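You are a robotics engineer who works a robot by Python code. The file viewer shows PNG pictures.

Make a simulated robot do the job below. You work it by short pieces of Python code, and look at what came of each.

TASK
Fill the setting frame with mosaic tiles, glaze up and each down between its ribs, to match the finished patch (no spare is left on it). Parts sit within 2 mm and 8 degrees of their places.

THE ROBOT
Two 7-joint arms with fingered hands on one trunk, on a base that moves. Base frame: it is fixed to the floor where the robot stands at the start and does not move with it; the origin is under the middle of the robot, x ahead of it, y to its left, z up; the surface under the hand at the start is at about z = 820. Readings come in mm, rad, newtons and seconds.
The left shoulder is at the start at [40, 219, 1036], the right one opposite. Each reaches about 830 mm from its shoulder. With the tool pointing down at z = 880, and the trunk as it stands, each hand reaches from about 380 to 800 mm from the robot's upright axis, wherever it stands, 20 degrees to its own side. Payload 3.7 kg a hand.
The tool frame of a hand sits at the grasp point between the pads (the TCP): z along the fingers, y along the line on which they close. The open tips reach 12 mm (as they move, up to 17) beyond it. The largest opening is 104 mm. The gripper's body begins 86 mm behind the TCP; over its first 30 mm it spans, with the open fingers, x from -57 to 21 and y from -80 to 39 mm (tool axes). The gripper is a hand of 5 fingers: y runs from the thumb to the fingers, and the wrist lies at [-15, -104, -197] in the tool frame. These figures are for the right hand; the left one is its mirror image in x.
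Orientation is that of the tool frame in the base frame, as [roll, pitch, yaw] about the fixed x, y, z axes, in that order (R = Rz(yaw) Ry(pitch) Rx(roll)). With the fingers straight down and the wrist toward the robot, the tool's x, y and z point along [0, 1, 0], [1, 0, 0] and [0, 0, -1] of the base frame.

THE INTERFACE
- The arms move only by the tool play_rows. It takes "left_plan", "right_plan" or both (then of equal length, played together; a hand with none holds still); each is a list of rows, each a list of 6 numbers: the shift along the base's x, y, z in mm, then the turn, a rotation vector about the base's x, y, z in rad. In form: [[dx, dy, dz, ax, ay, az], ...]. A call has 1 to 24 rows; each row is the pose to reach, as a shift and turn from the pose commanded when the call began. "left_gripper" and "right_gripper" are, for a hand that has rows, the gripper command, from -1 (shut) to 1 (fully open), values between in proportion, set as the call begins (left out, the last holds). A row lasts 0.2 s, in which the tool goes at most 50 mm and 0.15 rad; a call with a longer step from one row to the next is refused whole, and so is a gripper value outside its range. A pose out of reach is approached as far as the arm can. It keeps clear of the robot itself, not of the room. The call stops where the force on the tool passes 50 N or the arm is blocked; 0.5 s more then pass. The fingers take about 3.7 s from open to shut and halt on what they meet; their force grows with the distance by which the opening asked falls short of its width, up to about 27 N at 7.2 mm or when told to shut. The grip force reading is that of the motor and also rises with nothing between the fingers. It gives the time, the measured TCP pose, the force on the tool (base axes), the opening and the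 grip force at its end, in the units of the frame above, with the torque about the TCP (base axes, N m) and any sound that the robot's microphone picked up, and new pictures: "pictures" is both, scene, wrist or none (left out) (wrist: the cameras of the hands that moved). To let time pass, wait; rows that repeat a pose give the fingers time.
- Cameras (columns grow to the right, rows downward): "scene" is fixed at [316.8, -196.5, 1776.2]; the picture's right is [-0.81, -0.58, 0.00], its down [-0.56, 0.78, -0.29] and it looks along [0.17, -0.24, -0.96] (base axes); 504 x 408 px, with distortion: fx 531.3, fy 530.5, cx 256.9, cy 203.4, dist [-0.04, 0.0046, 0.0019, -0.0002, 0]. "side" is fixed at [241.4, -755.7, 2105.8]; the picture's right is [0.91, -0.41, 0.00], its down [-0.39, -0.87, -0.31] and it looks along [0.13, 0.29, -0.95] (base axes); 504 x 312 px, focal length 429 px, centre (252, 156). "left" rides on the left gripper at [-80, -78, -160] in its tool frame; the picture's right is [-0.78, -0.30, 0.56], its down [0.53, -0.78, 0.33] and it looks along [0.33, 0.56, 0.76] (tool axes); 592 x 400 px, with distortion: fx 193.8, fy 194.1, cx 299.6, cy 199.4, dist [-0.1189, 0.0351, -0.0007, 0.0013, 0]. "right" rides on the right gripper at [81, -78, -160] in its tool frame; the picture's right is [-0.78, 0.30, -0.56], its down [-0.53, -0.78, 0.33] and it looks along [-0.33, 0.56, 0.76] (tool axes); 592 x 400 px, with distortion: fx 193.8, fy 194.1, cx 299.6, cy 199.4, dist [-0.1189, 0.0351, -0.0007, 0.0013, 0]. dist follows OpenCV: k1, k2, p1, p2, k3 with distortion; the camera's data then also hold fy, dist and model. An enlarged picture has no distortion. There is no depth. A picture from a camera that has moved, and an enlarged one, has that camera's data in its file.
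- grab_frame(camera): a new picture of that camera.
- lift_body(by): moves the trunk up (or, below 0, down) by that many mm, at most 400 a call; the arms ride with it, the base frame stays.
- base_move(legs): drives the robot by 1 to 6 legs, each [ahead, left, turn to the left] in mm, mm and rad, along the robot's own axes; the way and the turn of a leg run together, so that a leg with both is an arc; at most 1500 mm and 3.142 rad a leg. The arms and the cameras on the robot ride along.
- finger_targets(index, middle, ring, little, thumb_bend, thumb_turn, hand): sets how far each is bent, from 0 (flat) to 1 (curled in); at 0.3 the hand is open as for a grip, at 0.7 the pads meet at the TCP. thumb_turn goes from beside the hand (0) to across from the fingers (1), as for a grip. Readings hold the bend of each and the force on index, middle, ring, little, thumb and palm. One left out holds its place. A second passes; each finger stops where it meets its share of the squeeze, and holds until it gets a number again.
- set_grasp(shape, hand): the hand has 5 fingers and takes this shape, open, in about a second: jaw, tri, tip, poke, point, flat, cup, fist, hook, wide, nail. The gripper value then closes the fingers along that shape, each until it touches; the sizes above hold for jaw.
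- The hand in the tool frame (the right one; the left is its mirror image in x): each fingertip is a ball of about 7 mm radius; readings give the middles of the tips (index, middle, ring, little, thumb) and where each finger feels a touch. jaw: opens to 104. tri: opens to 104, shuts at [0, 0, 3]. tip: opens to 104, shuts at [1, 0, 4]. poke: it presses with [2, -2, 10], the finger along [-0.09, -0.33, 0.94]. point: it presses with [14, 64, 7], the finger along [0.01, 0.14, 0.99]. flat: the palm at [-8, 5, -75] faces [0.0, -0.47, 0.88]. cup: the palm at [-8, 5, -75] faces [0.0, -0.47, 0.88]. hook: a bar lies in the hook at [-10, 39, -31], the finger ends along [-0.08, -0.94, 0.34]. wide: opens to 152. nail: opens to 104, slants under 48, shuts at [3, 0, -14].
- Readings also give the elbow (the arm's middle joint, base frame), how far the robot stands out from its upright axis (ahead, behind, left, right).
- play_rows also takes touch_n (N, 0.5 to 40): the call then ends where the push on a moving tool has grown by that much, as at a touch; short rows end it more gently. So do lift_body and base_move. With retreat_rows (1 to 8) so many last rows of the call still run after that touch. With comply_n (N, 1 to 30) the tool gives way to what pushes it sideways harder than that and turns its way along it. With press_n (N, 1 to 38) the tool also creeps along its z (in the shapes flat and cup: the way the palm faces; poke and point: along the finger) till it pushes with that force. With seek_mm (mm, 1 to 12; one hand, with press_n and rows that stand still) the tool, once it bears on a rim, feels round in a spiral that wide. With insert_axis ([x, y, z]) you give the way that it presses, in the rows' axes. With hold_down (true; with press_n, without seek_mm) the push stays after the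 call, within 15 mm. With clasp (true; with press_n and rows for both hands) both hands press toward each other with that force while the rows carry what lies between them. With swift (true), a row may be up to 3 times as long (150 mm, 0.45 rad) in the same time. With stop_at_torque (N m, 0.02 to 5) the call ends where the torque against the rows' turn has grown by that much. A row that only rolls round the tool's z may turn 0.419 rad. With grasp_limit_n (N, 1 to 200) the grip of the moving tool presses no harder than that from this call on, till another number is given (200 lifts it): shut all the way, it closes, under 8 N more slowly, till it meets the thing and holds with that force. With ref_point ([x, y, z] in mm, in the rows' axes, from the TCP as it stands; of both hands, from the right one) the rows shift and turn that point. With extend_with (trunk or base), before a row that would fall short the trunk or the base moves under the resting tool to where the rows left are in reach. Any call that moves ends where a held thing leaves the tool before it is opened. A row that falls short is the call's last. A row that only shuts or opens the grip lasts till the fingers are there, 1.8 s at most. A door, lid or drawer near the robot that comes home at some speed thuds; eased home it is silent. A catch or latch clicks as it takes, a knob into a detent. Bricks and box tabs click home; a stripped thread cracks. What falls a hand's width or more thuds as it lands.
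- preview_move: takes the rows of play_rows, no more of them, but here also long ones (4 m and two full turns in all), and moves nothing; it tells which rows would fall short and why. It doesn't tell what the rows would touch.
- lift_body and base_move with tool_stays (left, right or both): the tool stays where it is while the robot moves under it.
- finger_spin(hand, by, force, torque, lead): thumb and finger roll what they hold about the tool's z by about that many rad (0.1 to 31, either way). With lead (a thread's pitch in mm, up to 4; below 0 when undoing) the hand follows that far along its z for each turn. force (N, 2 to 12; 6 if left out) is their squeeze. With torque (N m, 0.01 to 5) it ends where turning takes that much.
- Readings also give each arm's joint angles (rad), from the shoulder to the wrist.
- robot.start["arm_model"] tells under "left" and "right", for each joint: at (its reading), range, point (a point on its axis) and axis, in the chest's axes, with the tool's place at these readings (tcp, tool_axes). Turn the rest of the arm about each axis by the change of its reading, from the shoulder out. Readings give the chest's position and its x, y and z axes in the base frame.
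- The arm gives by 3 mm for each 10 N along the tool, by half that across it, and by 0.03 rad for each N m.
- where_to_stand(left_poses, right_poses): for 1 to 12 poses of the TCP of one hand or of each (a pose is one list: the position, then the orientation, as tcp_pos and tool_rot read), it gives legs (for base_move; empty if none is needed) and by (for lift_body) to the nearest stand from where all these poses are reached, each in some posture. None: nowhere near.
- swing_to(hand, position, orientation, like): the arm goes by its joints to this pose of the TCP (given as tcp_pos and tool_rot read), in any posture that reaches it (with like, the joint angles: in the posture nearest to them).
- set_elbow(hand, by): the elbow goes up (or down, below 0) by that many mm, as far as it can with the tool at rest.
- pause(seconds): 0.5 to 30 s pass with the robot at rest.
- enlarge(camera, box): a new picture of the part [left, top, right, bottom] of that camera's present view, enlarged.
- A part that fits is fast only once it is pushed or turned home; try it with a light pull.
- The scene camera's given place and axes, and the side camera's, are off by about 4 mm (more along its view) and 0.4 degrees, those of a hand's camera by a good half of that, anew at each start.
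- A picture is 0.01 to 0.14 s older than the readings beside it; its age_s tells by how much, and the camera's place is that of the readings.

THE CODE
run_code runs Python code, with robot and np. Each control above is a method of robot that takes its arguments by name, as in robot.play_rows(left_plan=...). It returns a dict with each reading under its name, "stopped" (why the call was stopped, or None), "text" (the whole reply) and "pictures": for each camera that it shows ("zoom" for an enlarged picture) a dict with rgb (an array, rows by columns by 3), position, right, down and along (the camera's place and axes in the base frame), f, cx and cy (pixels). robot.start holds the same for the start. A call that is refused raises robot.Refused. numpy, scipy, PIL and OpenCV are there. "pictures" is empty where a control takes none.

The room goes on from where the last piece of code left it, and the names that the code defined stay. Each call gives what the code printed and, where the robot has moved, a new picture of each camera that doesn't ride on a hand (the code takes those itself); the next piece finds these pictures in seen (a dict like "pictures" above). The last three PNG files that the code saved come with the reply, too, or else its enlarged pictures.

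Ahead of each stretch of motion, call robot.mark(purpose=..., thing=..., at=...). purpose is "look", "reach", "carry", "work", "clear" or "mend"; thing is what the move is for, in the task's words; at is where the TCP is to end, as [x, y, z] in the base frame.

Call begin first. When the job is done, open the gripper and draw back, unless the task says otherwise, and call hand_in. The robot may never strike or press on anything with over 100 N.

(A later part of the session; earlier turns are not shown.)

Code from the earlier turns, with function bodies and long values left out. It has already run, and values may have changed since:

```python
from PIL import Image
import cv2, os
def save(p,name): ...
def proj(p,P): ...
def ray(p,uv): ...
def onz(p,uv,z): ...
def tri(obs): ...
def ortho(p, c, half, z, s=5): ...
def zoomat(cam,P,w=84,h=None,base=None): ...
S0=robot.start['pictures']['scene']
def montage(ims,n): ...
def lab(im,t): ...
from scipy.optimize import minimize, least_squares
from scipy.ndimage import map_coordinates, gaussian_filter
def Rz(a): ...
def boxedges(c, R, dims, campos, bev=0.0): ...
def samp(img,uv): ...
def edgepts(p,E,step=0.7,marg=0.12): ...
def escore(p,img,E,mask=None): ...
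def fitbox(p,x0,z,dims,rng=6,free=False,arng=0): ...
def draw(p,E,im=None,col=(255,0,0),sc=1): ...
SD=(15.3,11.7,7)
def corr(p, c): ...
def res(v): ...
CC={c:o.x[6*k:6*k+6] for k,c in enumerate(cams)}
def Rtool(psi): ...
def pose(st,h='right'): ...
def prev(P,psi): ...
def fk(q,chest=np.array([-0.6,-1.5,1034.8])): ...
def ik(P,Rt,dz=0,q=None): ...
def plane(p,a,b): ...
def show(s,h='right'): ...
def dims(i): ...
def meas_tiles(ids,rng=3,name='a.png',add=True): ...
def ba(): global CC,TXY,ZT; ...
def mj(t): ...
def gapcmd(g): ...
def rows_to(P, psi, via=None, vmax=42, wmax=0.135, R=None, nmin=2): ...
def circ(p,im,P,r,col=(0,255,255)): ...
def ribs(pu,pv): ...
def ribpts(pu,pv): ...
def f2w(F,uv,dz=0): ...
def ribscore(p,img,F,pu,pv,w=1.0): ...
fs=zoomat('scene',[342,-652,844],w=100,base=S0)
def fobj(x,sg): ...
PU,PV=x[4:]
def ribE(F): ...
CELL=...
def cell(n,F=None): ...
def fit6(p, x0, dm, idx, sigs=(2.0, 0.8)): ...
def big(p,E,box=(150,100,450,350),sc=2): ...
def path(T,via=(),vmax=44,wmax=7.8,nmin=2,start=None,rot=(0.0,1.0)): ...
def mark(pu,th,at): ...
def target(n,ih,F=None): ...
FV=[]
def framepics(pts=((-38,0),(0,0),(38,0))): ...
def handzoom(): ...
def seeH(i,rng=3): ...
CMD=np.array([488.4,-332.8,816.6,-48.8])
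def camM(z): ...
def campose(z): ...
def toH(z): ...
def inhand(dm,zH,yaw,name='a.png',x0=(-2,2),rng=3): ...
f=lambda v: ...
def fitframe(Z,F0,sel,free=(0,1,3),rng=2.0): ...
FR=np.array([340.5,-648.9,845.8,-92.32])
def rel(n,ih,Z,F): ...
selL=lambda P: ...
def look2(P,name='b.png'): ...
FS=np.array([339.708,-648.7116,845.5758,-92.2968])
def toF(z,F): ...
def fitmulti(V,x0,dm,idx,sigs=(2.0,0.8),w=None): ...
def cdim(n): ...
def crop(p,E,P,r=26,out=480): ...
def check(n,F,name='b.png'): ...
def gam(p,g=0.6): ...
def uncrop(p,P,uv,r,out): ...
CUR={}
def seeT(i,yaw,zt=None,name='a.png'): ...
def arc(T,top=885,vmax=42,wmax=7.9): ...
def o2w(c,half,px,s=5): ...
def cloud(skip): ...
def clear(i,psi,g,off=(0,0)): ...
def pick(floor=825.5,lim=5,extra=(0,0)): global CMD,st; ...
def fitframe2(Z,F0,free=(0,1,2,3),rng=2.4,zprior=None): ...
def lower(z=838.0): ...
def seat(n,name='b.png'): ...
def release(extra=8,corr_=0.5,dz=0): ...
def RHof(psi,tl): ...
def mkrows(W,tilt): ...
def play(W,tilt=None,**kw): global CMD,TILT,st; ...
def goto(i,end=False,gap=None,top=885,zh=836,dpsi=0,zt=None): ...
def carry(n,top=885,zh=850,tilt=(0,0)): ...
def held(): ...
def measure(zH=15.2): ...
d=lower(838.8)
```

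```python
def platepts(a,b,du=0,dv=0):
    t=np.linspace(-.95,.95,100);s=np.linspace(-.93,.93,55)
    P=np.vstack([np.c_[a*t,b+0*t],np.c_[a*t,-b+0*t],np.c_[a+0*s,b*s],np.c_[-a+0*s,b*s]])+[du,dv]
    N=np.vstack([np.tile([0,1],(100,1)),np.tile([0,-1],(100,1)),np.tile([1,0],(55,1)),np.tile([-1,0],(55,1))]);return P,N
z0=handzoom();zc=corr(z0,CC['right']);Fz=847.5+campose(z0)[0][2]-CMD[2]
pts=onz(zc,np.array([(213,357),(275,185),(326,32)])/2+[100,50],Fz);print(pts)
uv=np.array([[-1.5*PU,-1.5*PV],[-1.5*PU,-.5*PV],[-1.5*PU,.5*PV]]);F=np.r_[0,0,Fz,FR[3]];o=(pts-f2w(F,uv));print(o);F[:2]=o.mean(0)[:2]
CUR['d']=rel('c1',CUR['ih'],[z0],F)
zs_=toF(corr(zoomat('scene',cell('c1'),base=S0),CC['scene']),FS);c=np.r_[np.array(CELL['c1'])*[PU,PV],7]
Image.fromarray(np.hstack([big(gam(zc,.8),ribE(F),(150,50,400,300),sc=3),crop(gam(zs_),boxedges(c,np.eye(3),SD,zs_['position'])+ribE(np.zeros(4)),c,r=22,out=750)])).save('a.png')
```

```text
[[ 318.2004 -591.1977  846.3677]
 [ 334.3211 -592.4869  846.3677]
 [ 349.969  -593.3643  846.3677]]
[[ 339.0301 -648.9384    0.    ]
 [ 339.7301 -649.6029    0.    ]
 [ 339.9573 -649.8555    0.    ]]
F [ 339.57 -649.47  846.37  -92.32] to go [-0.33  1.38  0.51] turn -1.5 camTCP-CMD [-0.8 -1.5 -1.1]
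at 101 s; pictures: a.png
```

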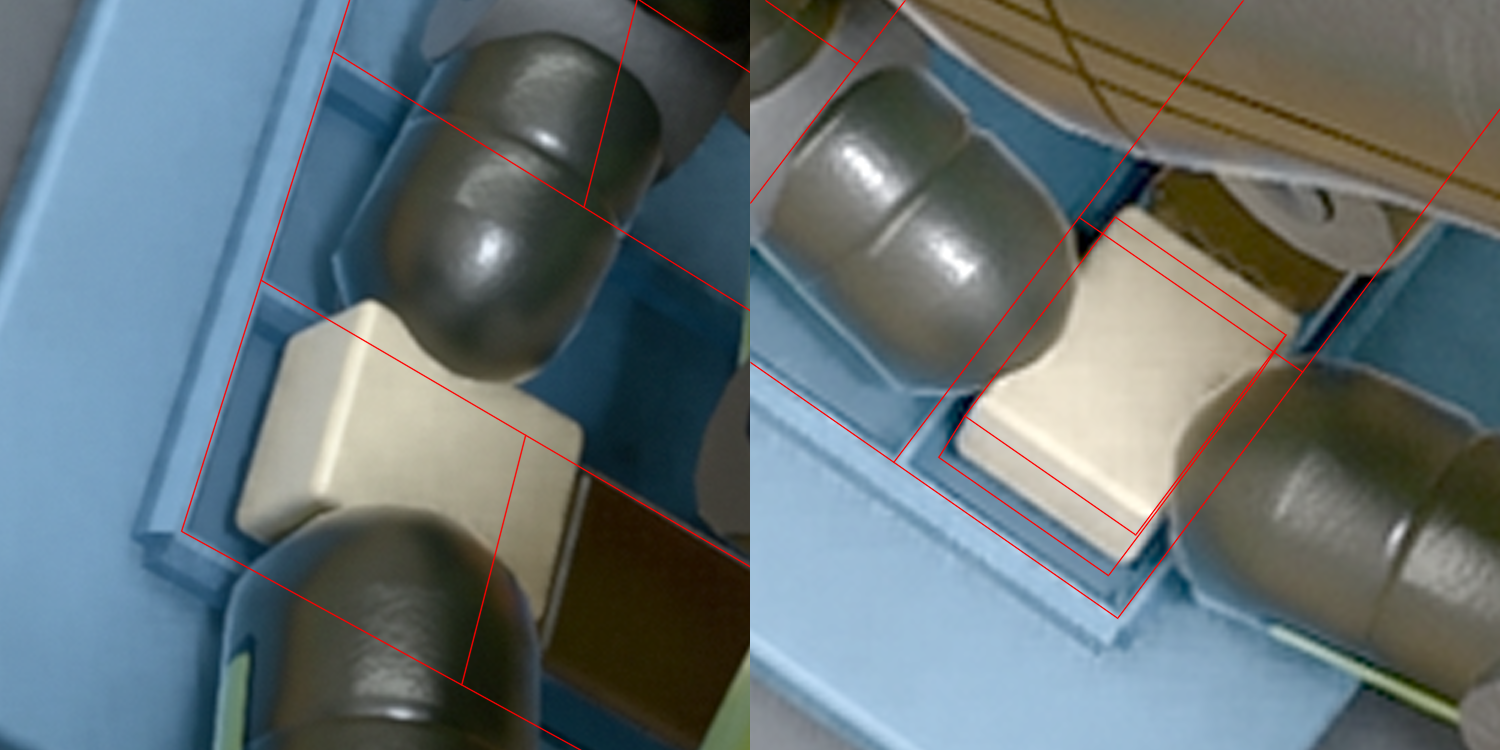

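```python
def sceneview(n,h=7,out=600):
    zs_=toF(corr(zoomat('scene',cell(n),base=S0),CC['scene']),FS);c=np.r_[np.array(CELL[n])*[PU,PV],h]
    x,s,E=fitmulti([zs_],[*c,0,0,0],cdim(n),(0,1,3),sigs=(1.5,.6));print('scene: tile off (u right, v far)',(x[:2]-c[:2]).round(2),'yaw %.1f'%x[3],round(s,1))
    return crop(gam(zs_),boxedges(c,np.eye(3),cdim(n),zs_['position']),c,r=24,out=out),x[:2]-c[:2]
play([CMD+[-0.1,1.3,0.2,-0.7]])
im,o=sceneview('c1');Image.fromarray(im).save('a.png')
if np.abs(o).max()<0.8: CUR['d']=np.zeros(4);release(7.5,dz=0.4)
```

```text
t 101.1 stop None | cmd [ 327.6 -601.5  839.    -4.6] err [-0.8  0.2 -0.4  0.2] tilt [0.033 0.001] gap 8.9 grip 5.0 F [-0.6, 0.4, 0.4] ff [4.2, 0.1, 0.1, 0.0, 4.4, 0.0]
    tips [3.5, 10.6, -14.1] [1.4, -12.8, -15.6] touch [[1.3, 4.6, -12.4], None, None, None, [1.6, -7.1, -14.5]] q [ 1.28  1.98 -1.42  1.74  1.82 -0.77 -0.24]
scene: tile off (u right, v far) [-0.63 -0.01] yaw 0.1 8.0
t 102.6 stop None | cmd [ 327.6 -601.5  839.4   -4.6] err [-0.8  0.1 -0.7  0.2] tilt [0.033 0.001] gap 19.1 grip 0.1 F [0.4, -0.6, -1.0] ff [0.0, 0.1, 0.0, 0.0, 0.1, 0.0]
    tips [3.1, 16.7, -13.8] [2.2, -16.5, -14.9] touch None q [ 1.28  1.98 -1.42  1.74  1.82 -0.77 -0.24]
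at 103 s; pictures: scene, side, a.png, b.png
```

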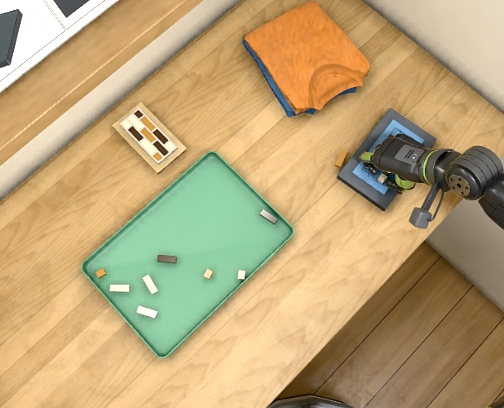

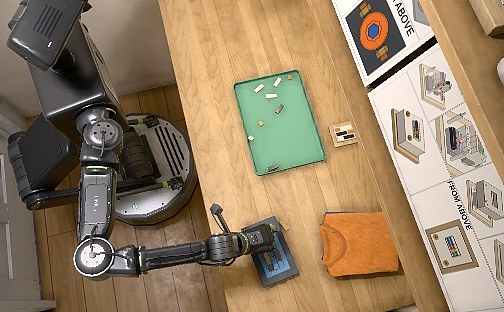

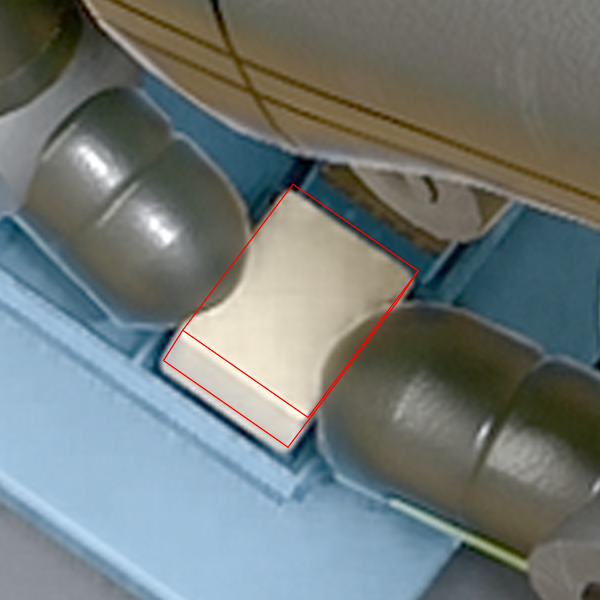

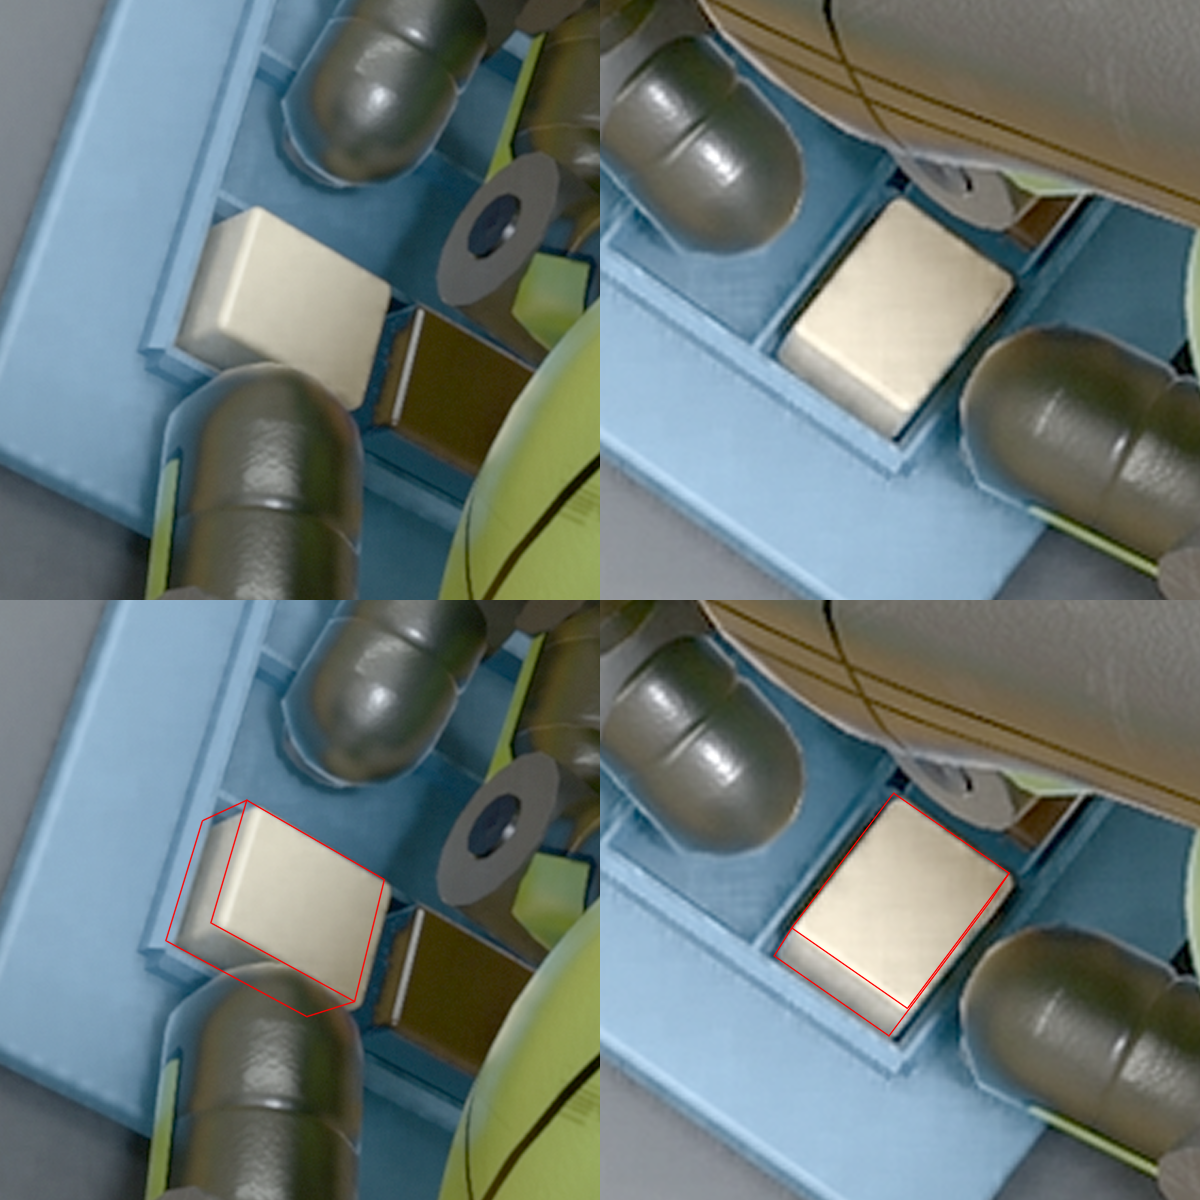

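```python
goto(9,top=880)
```

```text
t 106.2 stop None | cmd [ 483.4 -273.3  836.     6.9] err [ 2.5  0.9 -2.1 -0.1] tilt [-0.006  0.002] gap 21.8 grip 0.0 F [-0.6, -0.6, -0.2] ff [0.1, 0.1, 0.1, 0.1, 0.0, 0.1]
    tips [3.2, 17.6, -14.0] [1.8, -19.0, -14.7] touch None q [ 1.26  1.18 -1.22  2.05  1.06 -1.21  0.79]
tile in hand frame [-0.58  2.22 91.12] 3.9
at 106 s; pictures: scene, side, a.png
```

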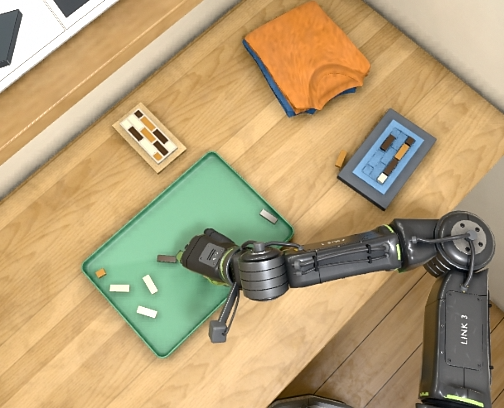

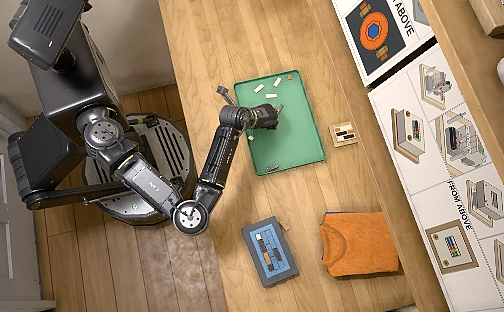

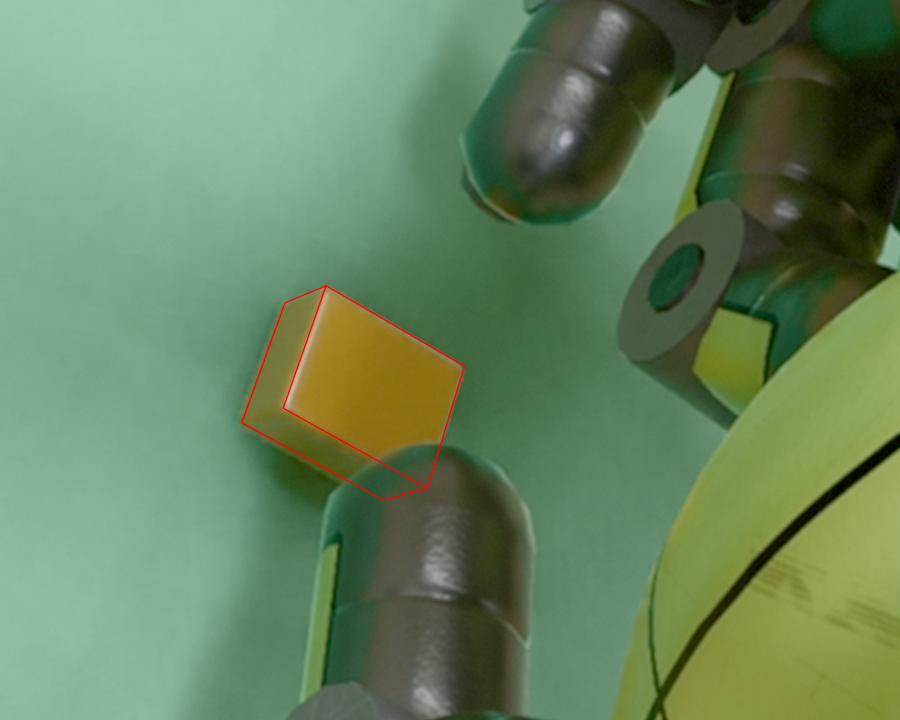

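```python
def blue(z):
    im=z['rgb'].astype(float);return (255*np.clip((im[...,2]-im[...,0])/(im[...,2]+im[...,0]+10)/0.25,0,1))[...,None]
def plateE(F,pl,cam): return boxedges(f2w(F,np.array(pl[:2]),-2.5),Rz(np.radians(F[3])),pl[2:],cam)
def platescore(z,g,F,pl):
    U=[];N=[]
    for a,b,k in plateE(F,pl,z['position']):
        if k not in('top','bot'): continue
        n=130 if np.linalg.norm(b-a)>100 else 66;uv=proj(z,a+(b-a)*np.linspace(.02,.98,n)[:,None]);d=uv[-1]-uv[0];d/=np.linalg.norm(d);U.append(uv);N.append(np.tile([d[1],-d[0]],(n,1)))
    U=np.vstack(U);N=np.vstack(N);H,W=g.shape[:2];w=np.clip(np.minimum(np.minimum(U[:,0],W-U[:,0]),np.minimum(U[:,1],H-U[:,1]))/30,0,1)
    return (np.abs(samp(g,U+.7*N)-samp(g,U-.7*N))[:,0]*w).sum()/300
VV=[]
for Z in FV:
    F,s,k=fitframe2(Z,np.array([340.4,-648.7,846.2,-92.3]));print(F,s)
    VV+=[(corr(z,CC['right']),F) for z in Z]
VV.append((corr(fs,CC['scene']),FS))
lum=lambda z:z['rgb'][...,2:].astype(float)
pl=np.array([0,0,138.5,71,3])
for sg in(3,1):
    G=[gaussian_filter(lum(z),(sg,sg,0)) for z,F in VV]
    o=minimize(lambda v:-sum(platescore(z,g,F,v) for (z,F),g in zip(VV,G)),pl,method='Nelder-Mead',options=dict(initial_simplex=np.vstack([pl,pl+.4*np.eye(5)])));pl=o.x;print(pl,o.fun)
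PL=np.r_[0,0,pl[2:]]
def fitplate(Z,F0,free=(0,1)):
    Zc=[corr(z,CC['right']) for z in Z];F=F0.copy();idx=list(free)
    for sg in(6,2.5,1):
        G=[gaussian_filter(lum(z),(sg,sg,0)) for z in Zc]
        def f(v):
            y=F.copy();y[idx]=v;return -sum(platescore(z,g,y,PL) for z,g in zip(Zc,G))
        o=minimize(f,F[idx],method='Nelder-Mead',options=dict(initial_simplex=np.vstack([F[idx],F[idx]+.12*sg*np.eye(len(idx))]),xatol=.01));F[idx]=o.x
    return F
def measure(zH=15.2):
    n=CUR['n'];Z=framepics(((-40,0),(0,0),(35,0),(-55,-22),(-55,22),(0,-25),(0,25)));F0=FR.copy();F0[:2]=[340,-649];F0[2]=847.5+campose(Z[0])[0][2]-CMD[2]
    Fp=fitplate(Z,F0,(0,1,3));F,s,k=fitframe2(Z[:3],Fp,rng=0.4,free=(0,1) if CELL[n][0]<-.9 else (0,1,2,3));print('frame score %.3f'%s,k,'free z',fitplate(Z,Fp,(0,1,2,3)).round(2))
    ih0=CUR['ih'];z=toH(handzoom());dm=dims(CUR['i'])
    x,_=fitbox(z,[ih0[0],ih0[1],ih0[3]],zH,dm,rng=2);ih,sa,Ea=fit6(z,[x[0],x[1],zH,x[2],0,0],dm,(0,1,3),sigs=(.8,));b,sb,_=fit6(z,ih,dm,(0,1,3,4,5))
    print('inhand',ih.round(2),round(sa,2),b.round(1),round(sb,2))
    d=0.65*rel(n,ih,Z,Fp)+0.35*rel(n,ih,Z,F);CUR.update(ih=ih,F=Fp,d=d)
    a=big(gam(z,.75),Ea,(130,50,430,350));zz=corr(Z[0 if CELL[n][0]<.1 else 1],CC['right']);bb=cv2.resize(big(zz,ribE(Fp)+plateE(Fp,PL,zz['position']),(0,0,500,399)),(752,600),interpolation=cv2.INTER_AREA)
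    im,o=sceneview(n,7-d[2]);CUR['o']=o
    Image.fromarray(np.hstack([a,bb,im])).save('a.png');return d
if pick() and held(): CUR['ih'][3]=91;carry('a1',top=882,tilt=(-3,0))
```

```text
[ 340.2976 -648.2959  846.7098  -92.249 ] 0.1710057735128733
[ 340.5462 -648.958   845.734   -92.4308] 0.19989653182378023
[ -0.3093  -0.3348 138.0714  70.8374   1.7313] -57.021608748391124
[ -0.2799  -0.4174 138.2983  71.2465   1.5873] -117.87579124016833
t 107.5 stop None | cmd [ 483.3 -273.1  817.8    6.9] err [ 0.5 -0.8 -0.5 -0.1] tilt [-0.004  0.003] gap 22.0 grip 0.0 F [0.2, -1.2, 1.2] ff [1.6, 0.0, 0.0, 0.1, 0.0, 0.1]
    tips [3.2, 17.6, -14.0] [1.8, -19.0, -14.7] touch [[5.7, 14.3, -7.4], None, None, None, None] q [ 1.23  1.18 -1.23  2.05  1.02 -1.17  0.8 ]
press [483.3, -273.9, 817.2] [-0.4, -0.5, 3.5] [3.3, 0.0, 0.1, 0.1, 0.0, 0.0] [[5.9, 13.2, -7.0], None, None, None, None]
shut 110.0 [483.5, -273.7, 817.1] [0.0, -0.1, 3.2] 8.8 [8.4, 0.0, 0.0, 0.1, 5.0, 0.0] [[4.3, 9.0, -10.0], None, None, None, [2.2, -7.0, -13.3]]
inhand [ 0.01  3.9  15.2  90.58  0.    0.  ] 3.38 [ 0.44  4.1  15.2  87.52  3.1   7.64] 3.48
t 113.6 stop None | cmd [ 356.7 -606.1  850.    -3.3] err [ 1.2 -1.4 -2.1  0. ] tilt [-0.053  0.006] gap 8.6 grip 5.3 F [-0.4, -0.2, 0.1] ff [4.9, 0.0, 0.0, 0.0, 5.0, 0.0]
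    tips [3.9, 9.7, -13.8] [2.1, -13.0, -16.2] touch [[2.0, 5.3, -11.7], None, None, None, [2.0, -7.0, -13.1]] q [ 1.25  1.83 -1.3   1.6   1.76 -0.94 -0.2 ]
frame score 0.036 202 free z [ 340.27 -648.48  846.78  -92.46]
inhand [-0.3   3.85 15.2  92.34  0.    0.  ] 3.99 [ 3.4  4.6 15.2 76.4 12.9 45.1] 4.57
F [ 340.33 -648.98  846.03  -92.5 ] to go [ -0.26   1.31 -10.71] turn -1.4 camTCP-CMD [ 1.  -1.4 -1.5]
F [ 339.9  -648.59  846.03  -92.5 ] to go [ -0.68   1.7  -10.71] turn -1.4 camTCP-CMD [ 1.  -1.4 -1.5]
scene: tile off (u right, v far) [0.87 0.23] yaw 2.5 5.4
at 114 s; pictures: scene, side, a.png
```

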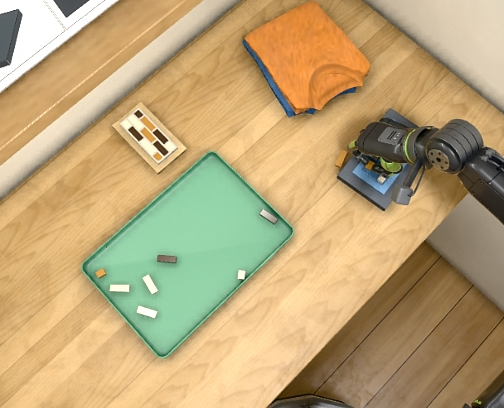

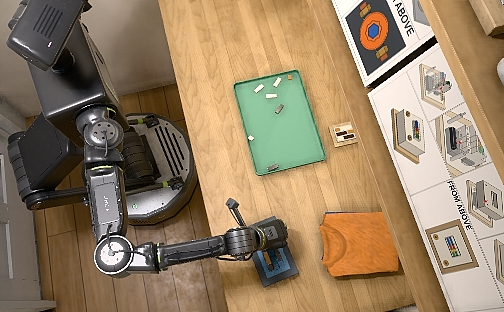

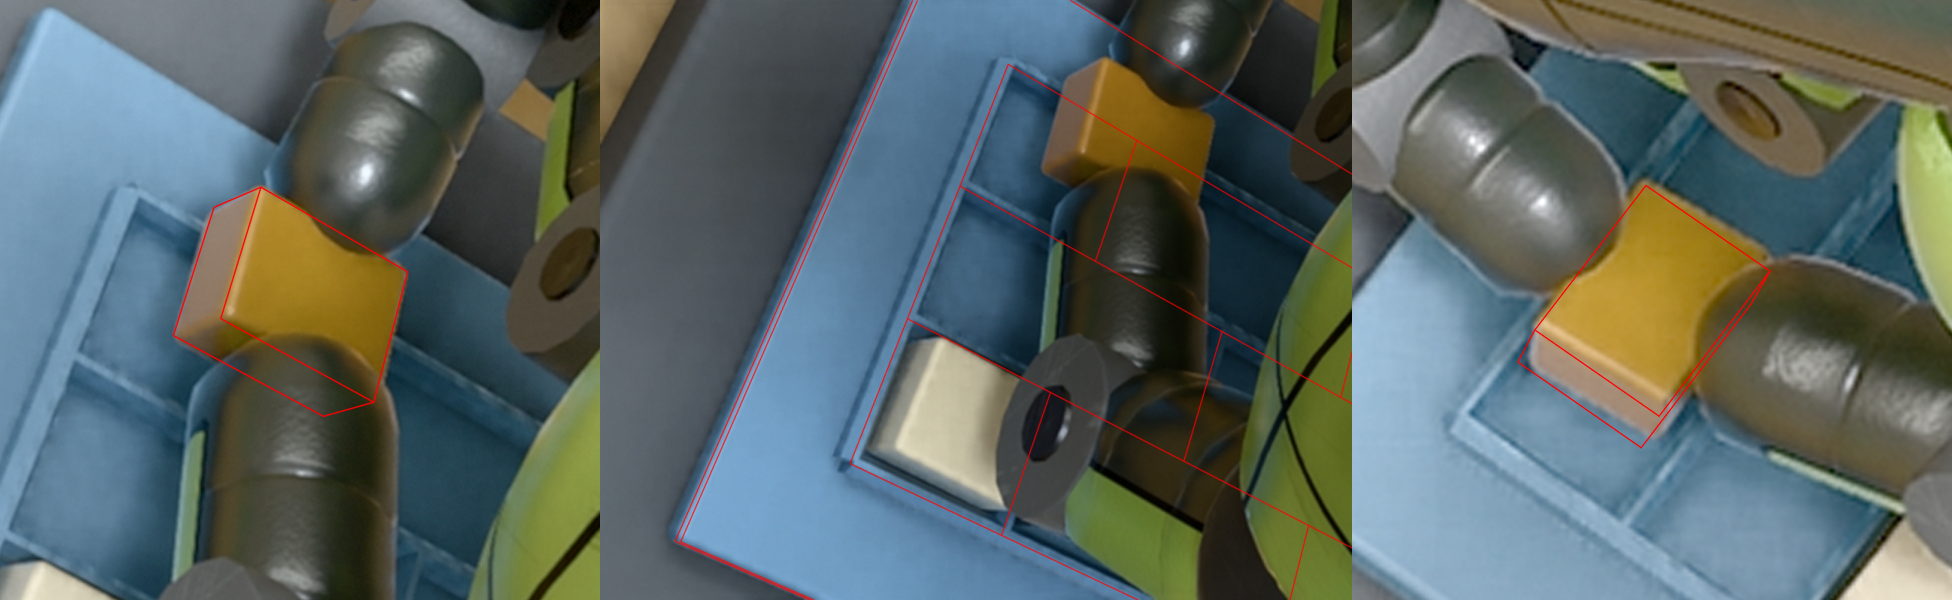

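```python
def fuse(w=0.4):
    o=CUR['o'];ds=-(Rz(np.radians(FR[3]))@[o[0],o[1],0])[:2];d=CUR['d'];ok=np.abs(ds-d[:2]).max()<1.2
    if ok: d[:2]=(1-w)*d[:2]+w*ds
    print('fused',d.round(2),ok);return ok
fuse();lower(839.4)
if fuse() and np.abs(CUR['d'][:2]).max()<0.9: release(7.5,dz=0.6)
```

```text
fused [ -0.32   1.22 -10.71  -1.44] True
t 114.9 stop None | cmd [ 356.4 -604.8  839.4   -4.8] err [ 0.5 -0.3 -2.  -0. ] tilt [-0.055  0.009] gap 8.7 grip 4.9 F [-0.2, 0.7, -0.5] ff [5.4, 0.0, 0.1, 0.1, 4.9, 0.0]
    tips [3.9, 9.7, -13.8] [2.1, -13.0, -16.2] touch [[2.0, 4.9, -11.9], None, None, None, [2.0, -7.2, -13.5]] q [ 1.24  1.83 -1.32  1.62  1.74 -0.91 -0.16]
frame score 0.065 172 free z [ 339.15 -648.23  845.51  -92.44]
inhand [-0.3   3.88 15.2  92.38  0.    0.  ] 4.12 [ 2.9  4.4 15.2 75.9 10.1 42. ] 4.71
F [ 339.12 -648.08  845.78  -92.42] to go [-1.49 -0.08 -0.12] turn 0.1 camTCP-CMD [ 1.2 -0.3 -1.7]
F [ 339.56 -647.8   845.78  -92.42] to go [-1.05  0.2  -0.12] turn 0.1 camTCP-CMD [ 1.2 -0.3 -1.7]
scene: tile off (u right, v far) [-0.25  1.48] yaw 2.0 5.6
fused [-1.4  -0.07 -0.12  0.08] True
at 115 s; pictures: scene, side, a.png
```

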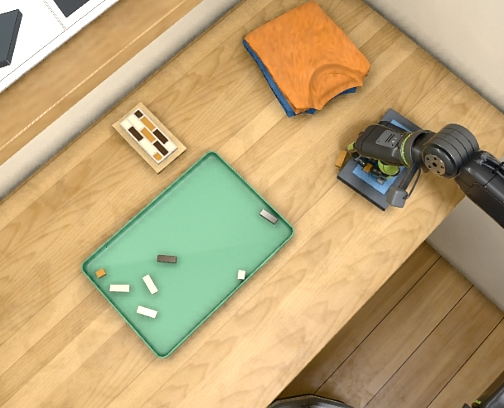

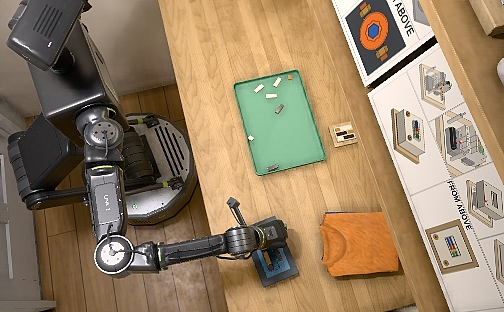

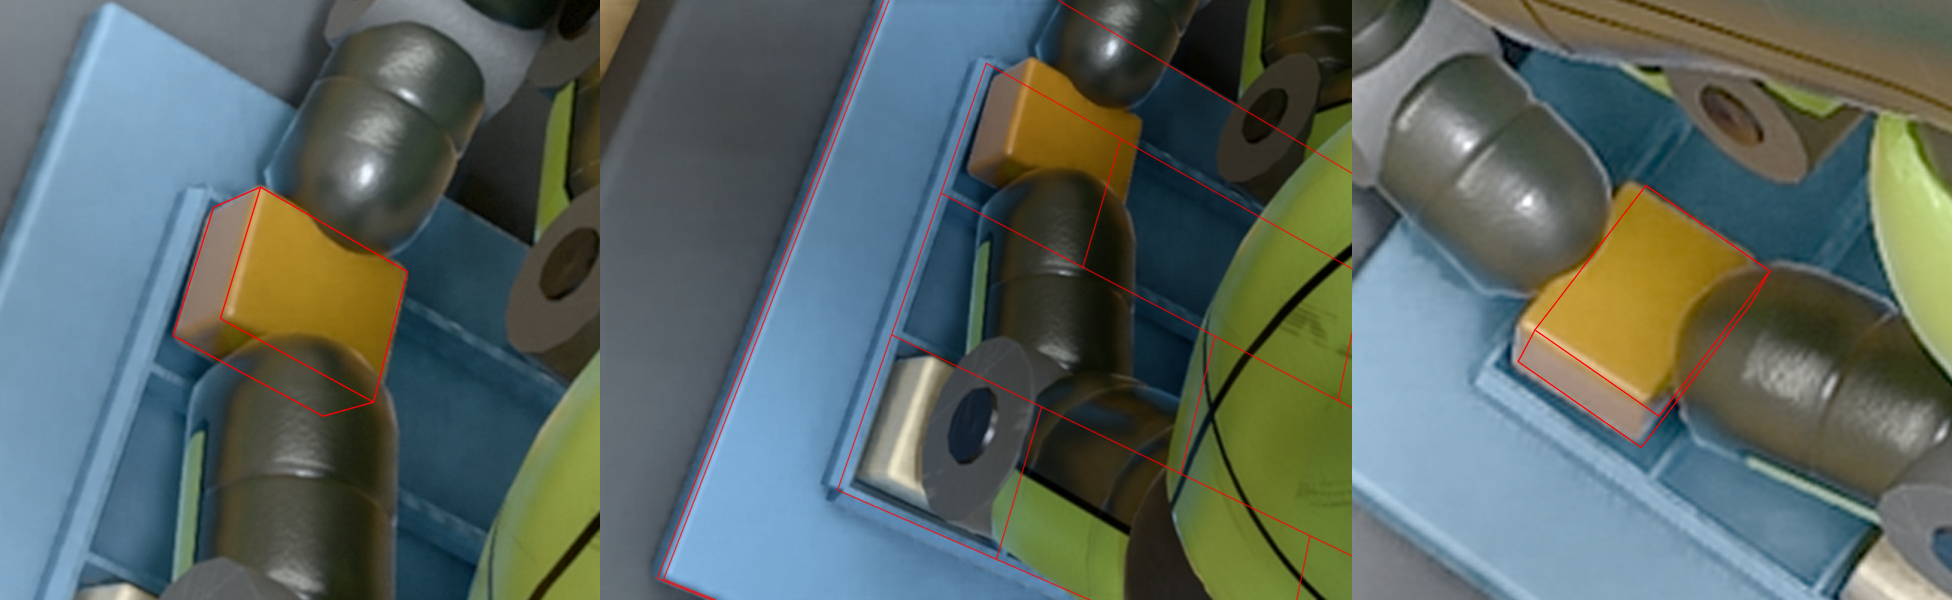

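```python
play([CMD+[-1.0,0,-0.2,0]]);measure()
if fuse() and np.abs(CUR['d'][:2]).max()<0.95: release(7.5,corr_=0.3,dz=0.5)
```

```text
t 115.2 stop None | cmd [ 355.4 -604.8  839.2   -4.8] err [ 1.  -0.7 -1.9 -0. ] tilt [-0.055  0.009] gap 8.8 grip 5.3 F [0.8, -0.1, 1.3] ff [5.8, 0.1, 0.0, 0.0, 4.9, 0.1]
    tips [3.9, 9.7, -13.8] [2.1, -13.0, -16.2] touch [[3.2, 5.5, -10.9], None, None, None, [2.0, -7.4, -14.9]] q [ 1.24  1.83 -1.32  1.62  1.74 -0.91 -0.16]
frame score 0.062 176 free z [ 339.14 -648.34  845.43  -92.48]
inhand [-0.31  3.88 15.2  92.16  0.    0.  ] 4.0 [ 2.3  4.3 15.2 77.9  8.6 36.3] 4.38
F [ 339.1  -648.09  845.9   -92.45] to go [-0.94  0.3   0.08] turn 0.3 camTCP-CMD [ 1.7 -0.7 -1.6]
F [ 339.54 -647.84  845.9   -92.45] to go [-0.49  0.55  0.08] turn 0.3 camTCP-CMD [ 1.7 -0.7 -1.6]
scene: tile off (u right, v far) [-0.76  0.67] yaw 1.4 5.7
fused [-0.75 -0.06  0.08  0.26] True
t 116.4 stop None | cmd [ 355.1 -604.9  839.7   -4.8] err [ 1.4 -0.7 -0.4 -0. ] tilt [-0.056  0.009] gap 19.4 grip 0.1 F [1.4, 0.2, 0.8] ff [0.0, 0.1, 0.0, 0.0, 1.3, 0.0]
    tips [3.3, 15.4, -14.1] [2.7, -18.1, -16.3] touch [None, None, None, None, [1.4, -26.9, -10.1]] q [ 1.24  1.84 -1.32  1.62  1.74 -0.91 -0.16]
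at 116 s; pictures: scene, side, a.png, b.png
```

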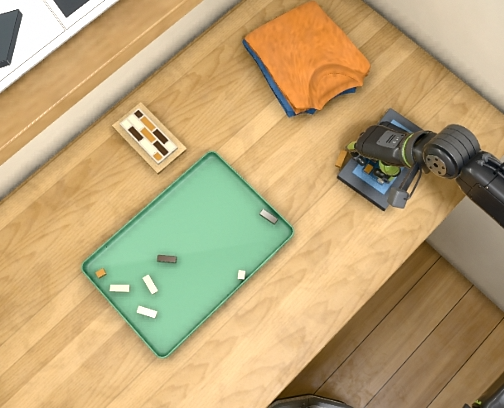

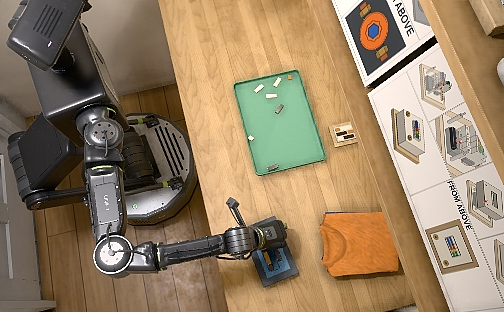

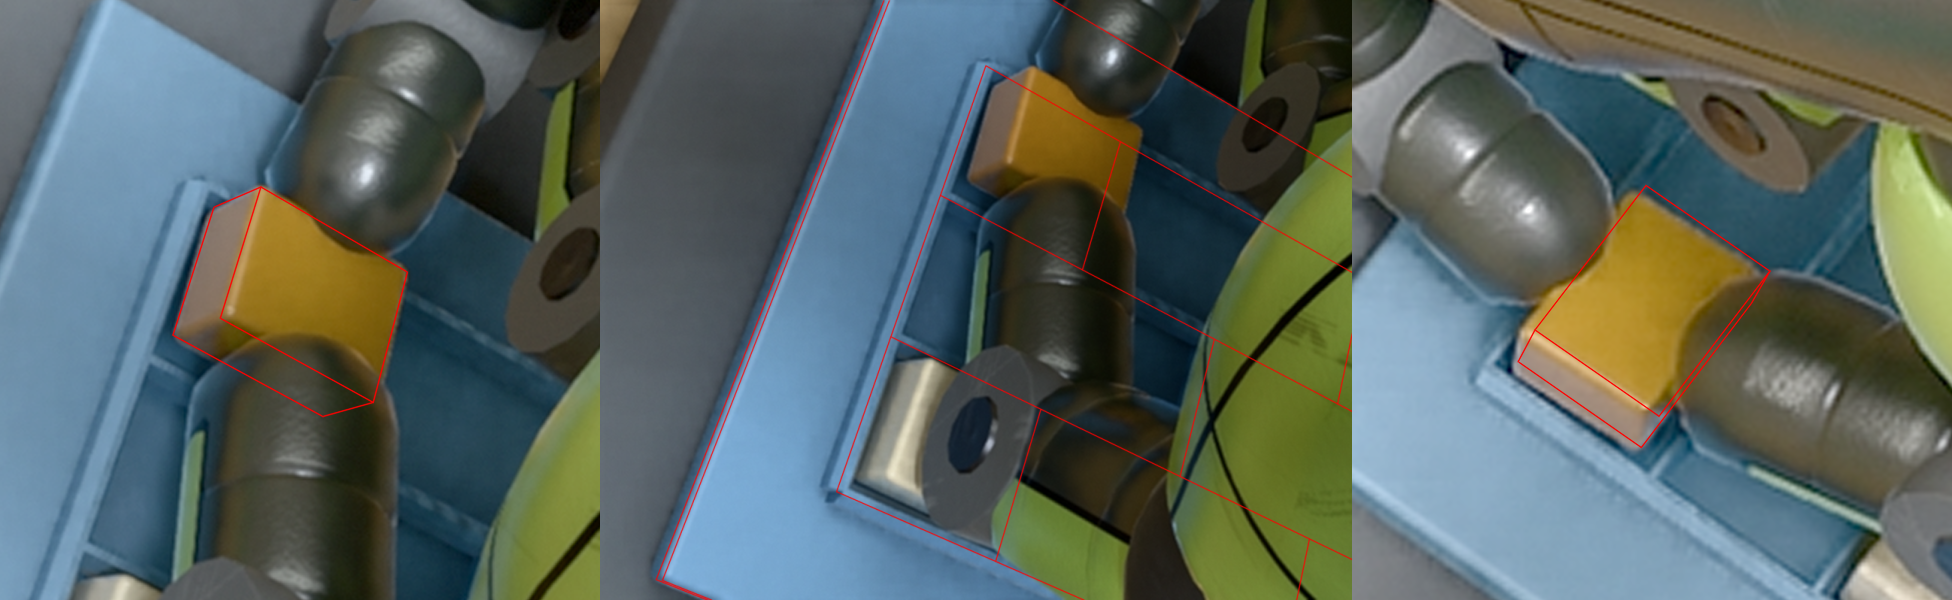

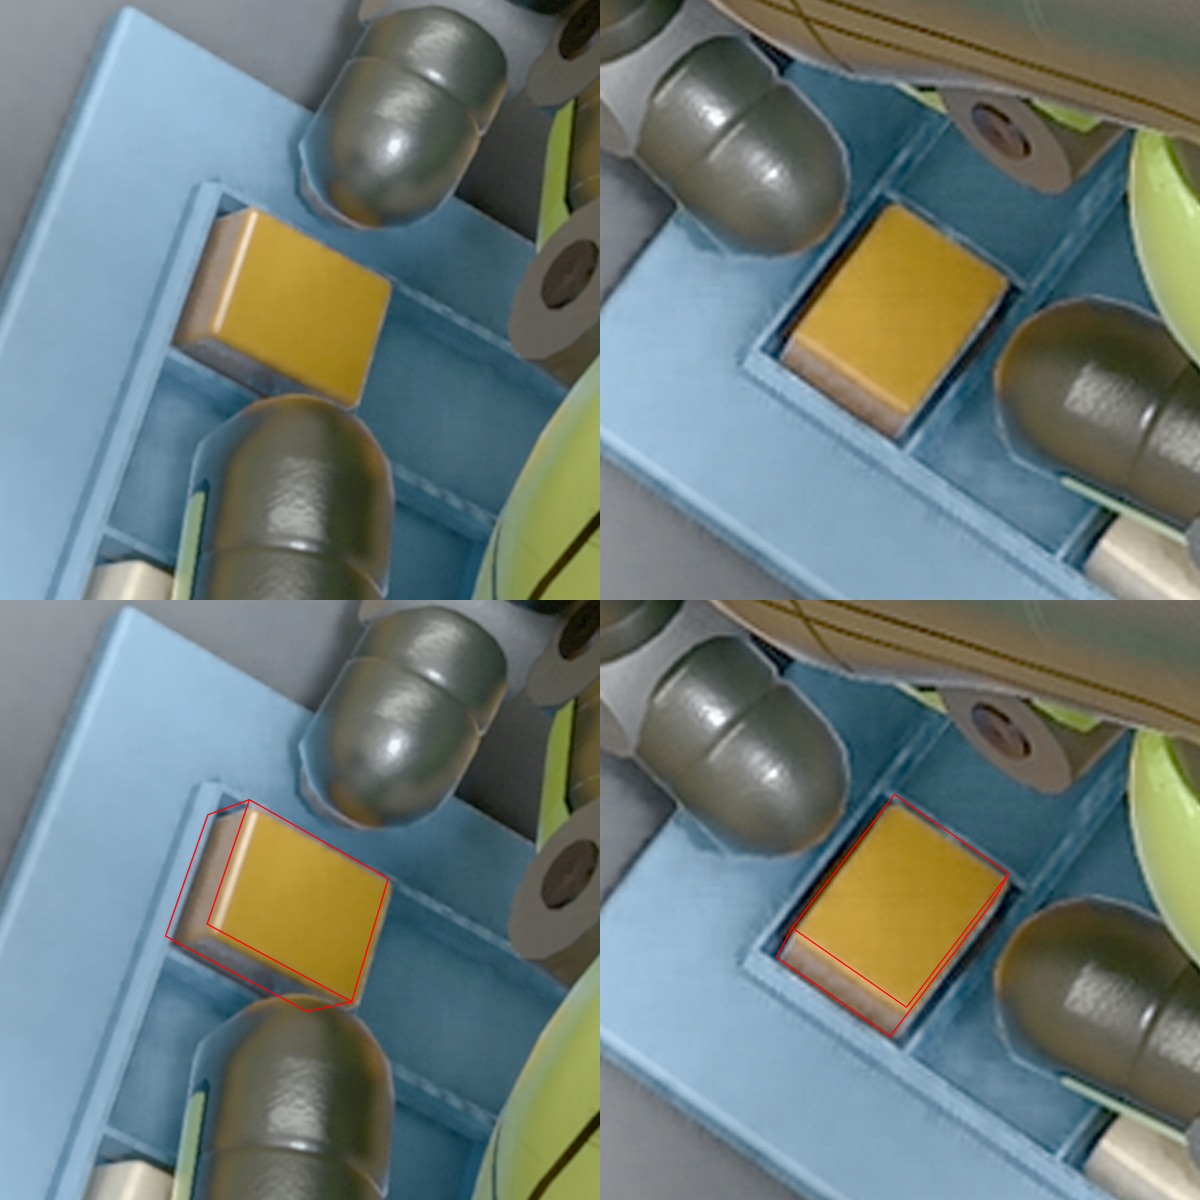

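```python
def seat(n,name='b.png'):
    Z=framepics(((-40,0),(0,0),(35,0),(-55,-22),(-55,22),(0,-25),(0,25)));F0=FR.copy();F0[:2]=[340,-649];F0[2]=847.5+campose(Z[0])[0][2]-CMD[2]
    F=fitplate(Z,F0,(0,1,3));c=np.r_[np.array(CELL[n])*[PU,PV],4.5]
    V=[toF(corr(handzoom(),CC['right']),F),toF(corr(zoomat('scene',cell(n),base=S0),CC['scene']),FS)]
    Image.fromarray(np.hstack([crop(gam(p),[],c,r=25,out=480) for p in V]+[crop(gam(p),boxedges(c,np.eye(3),cdim(n),p['position']),c,r=25,out=480) for p in V])).save(name)
goto(12,top=880,dpsi=4.5)
```

```text
t 121.2 stop None | cmd [ 557.6 -196.1  836.    72.9] err [-0.3 -1.3 -1.4 -0. ] tilt [-0.007  0.001] gap 22.5 grip 0.0 F [1.0, -0.7, 0.9] ff [0.0, 0.1, 0.0, 0.1, 0.1, 0.0]
    tips [3.0, 18.4, -14.7] [3.3, -18.9, -15.4] touch None q [ 1.35  0.76 -1.2   1.32  1.82 -1.27 -0.79]
tile in hand frame [ 2.66  2.44 85.95] 6.4
at 121 s; pictures: scene, side, a.png
```

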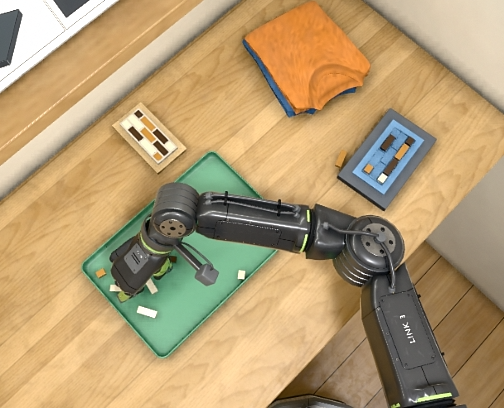

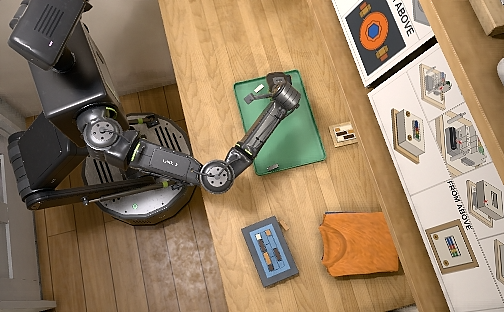

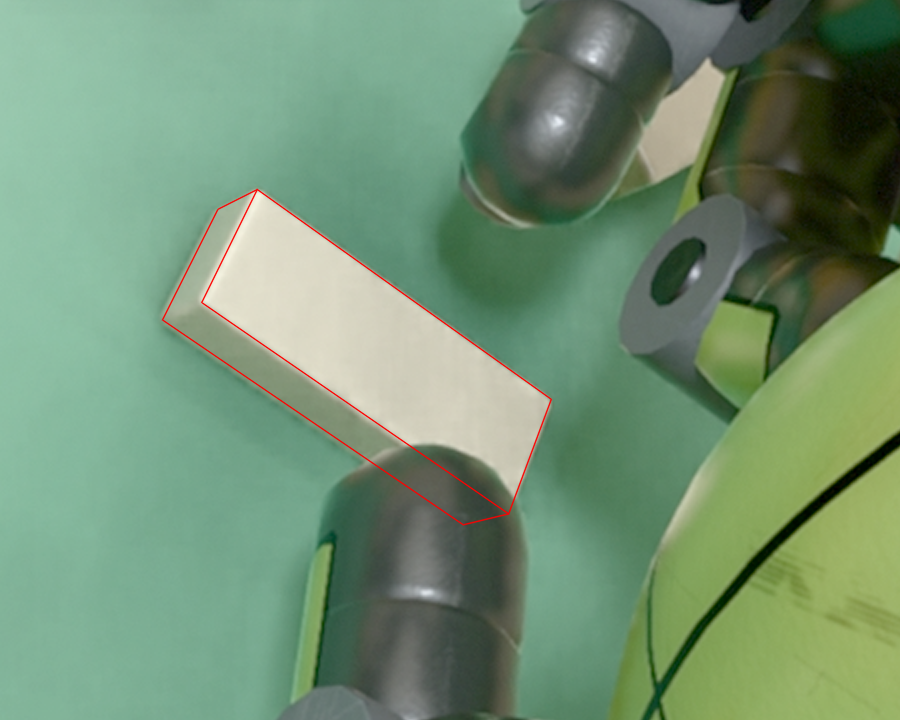

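```python
if pick() and held(): os.replace('a.png','c.png');CUR['ih'][3]=91.3;carry('a2',top=882,tilt=(-3,0))
```

```text
t 122.7 stop None | cmd [ 558.1 -193.   817.8   72.9] err [ 0.4 -0.9 -0.7 -0. ] tilt [-0.006  0.004] gap 23.1 grip 0.1 F [-0.8, 0.0, 1.4] ff [1.8, 0.0, 0.0, 0.0, 0.4, 0.1]
    tips [3.0, 18.4, -14.7] [3.3, -18.9, -15.4] touch [[6.0, 14.0, -7.3], None, None, None, None] q [ 1.31  0.75 -1.21  1.31  1.8  -1.24 -0.81]
press [558.5, -194.0, 817.4] [0.7, 0.7, 4.1] [3.5, 0.0, 0.0, 0.0, 0.1, 0.0] [[5.3, 14.1, -6.9], None, None, None, None]
shut 125.1 [558.7, -193.6, 817.4] [-0.7, -0.5, 2.1] 9.1 [7.2, 0.0, 0.1, 0.0, 4.1, 0.0] [[4.9, 8.5, -10.1], None, None, None, [1.6, -6.5, -13.7]]
inhand [ 0.08  2.11 15.2  89.1   0.    0.  ] 4.92 [ 0.28  2.77 15.2  87.21  3.53  3.07] 5.38
t 129.3 stop None | cmd [ 355.5 -632.7  850.    -3.6] err [-0.  -1.4 -1.2  0.2] tilt [-0.057  0.011] gap 8.1 grip 4.6 F [-0.3, 0.5, -1.2] ff [3.5, 0.0, 0.1, 0.0, 3.4, 0.0]
    tips [3.5, 10.3, -13.5] [2.9, -14.5, -15.7] touch [[2.3, 5.2, -13.0], None, None, None, [2.9, -7.8, -15.1]] q [ 1.2   1.81 -1.26  1.48  1.84 -0.96 -0.32]
frame score 0.115 242 free z [ 339.36 -649.38  845.51  -92.37]
inhand [-0.74  3.13 15.2  87.98  0.    0.  ] 5.2 [-0.6  3.5 15.2 86.7  2.5  1.8] 5.63
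F [ 339.29 -649.31  845.88  -92.32] to go [  0.12   1.87 -10.75] turn 3.2 camTCP-CMD [-0.1 -3.3 -1.6]
F [ 338.9  -648.94  847.37  -92.69] to go [-0.16  2.14 -9.26] turn 2.9 camTCP-CMD [-0.1 -3.3 -1.6]
scene: tile off (u right, v far) [ 1.51 -0.43] yaw -3.8 6.6
at 129 s; pictures: scene, side, c.png, a.png
```

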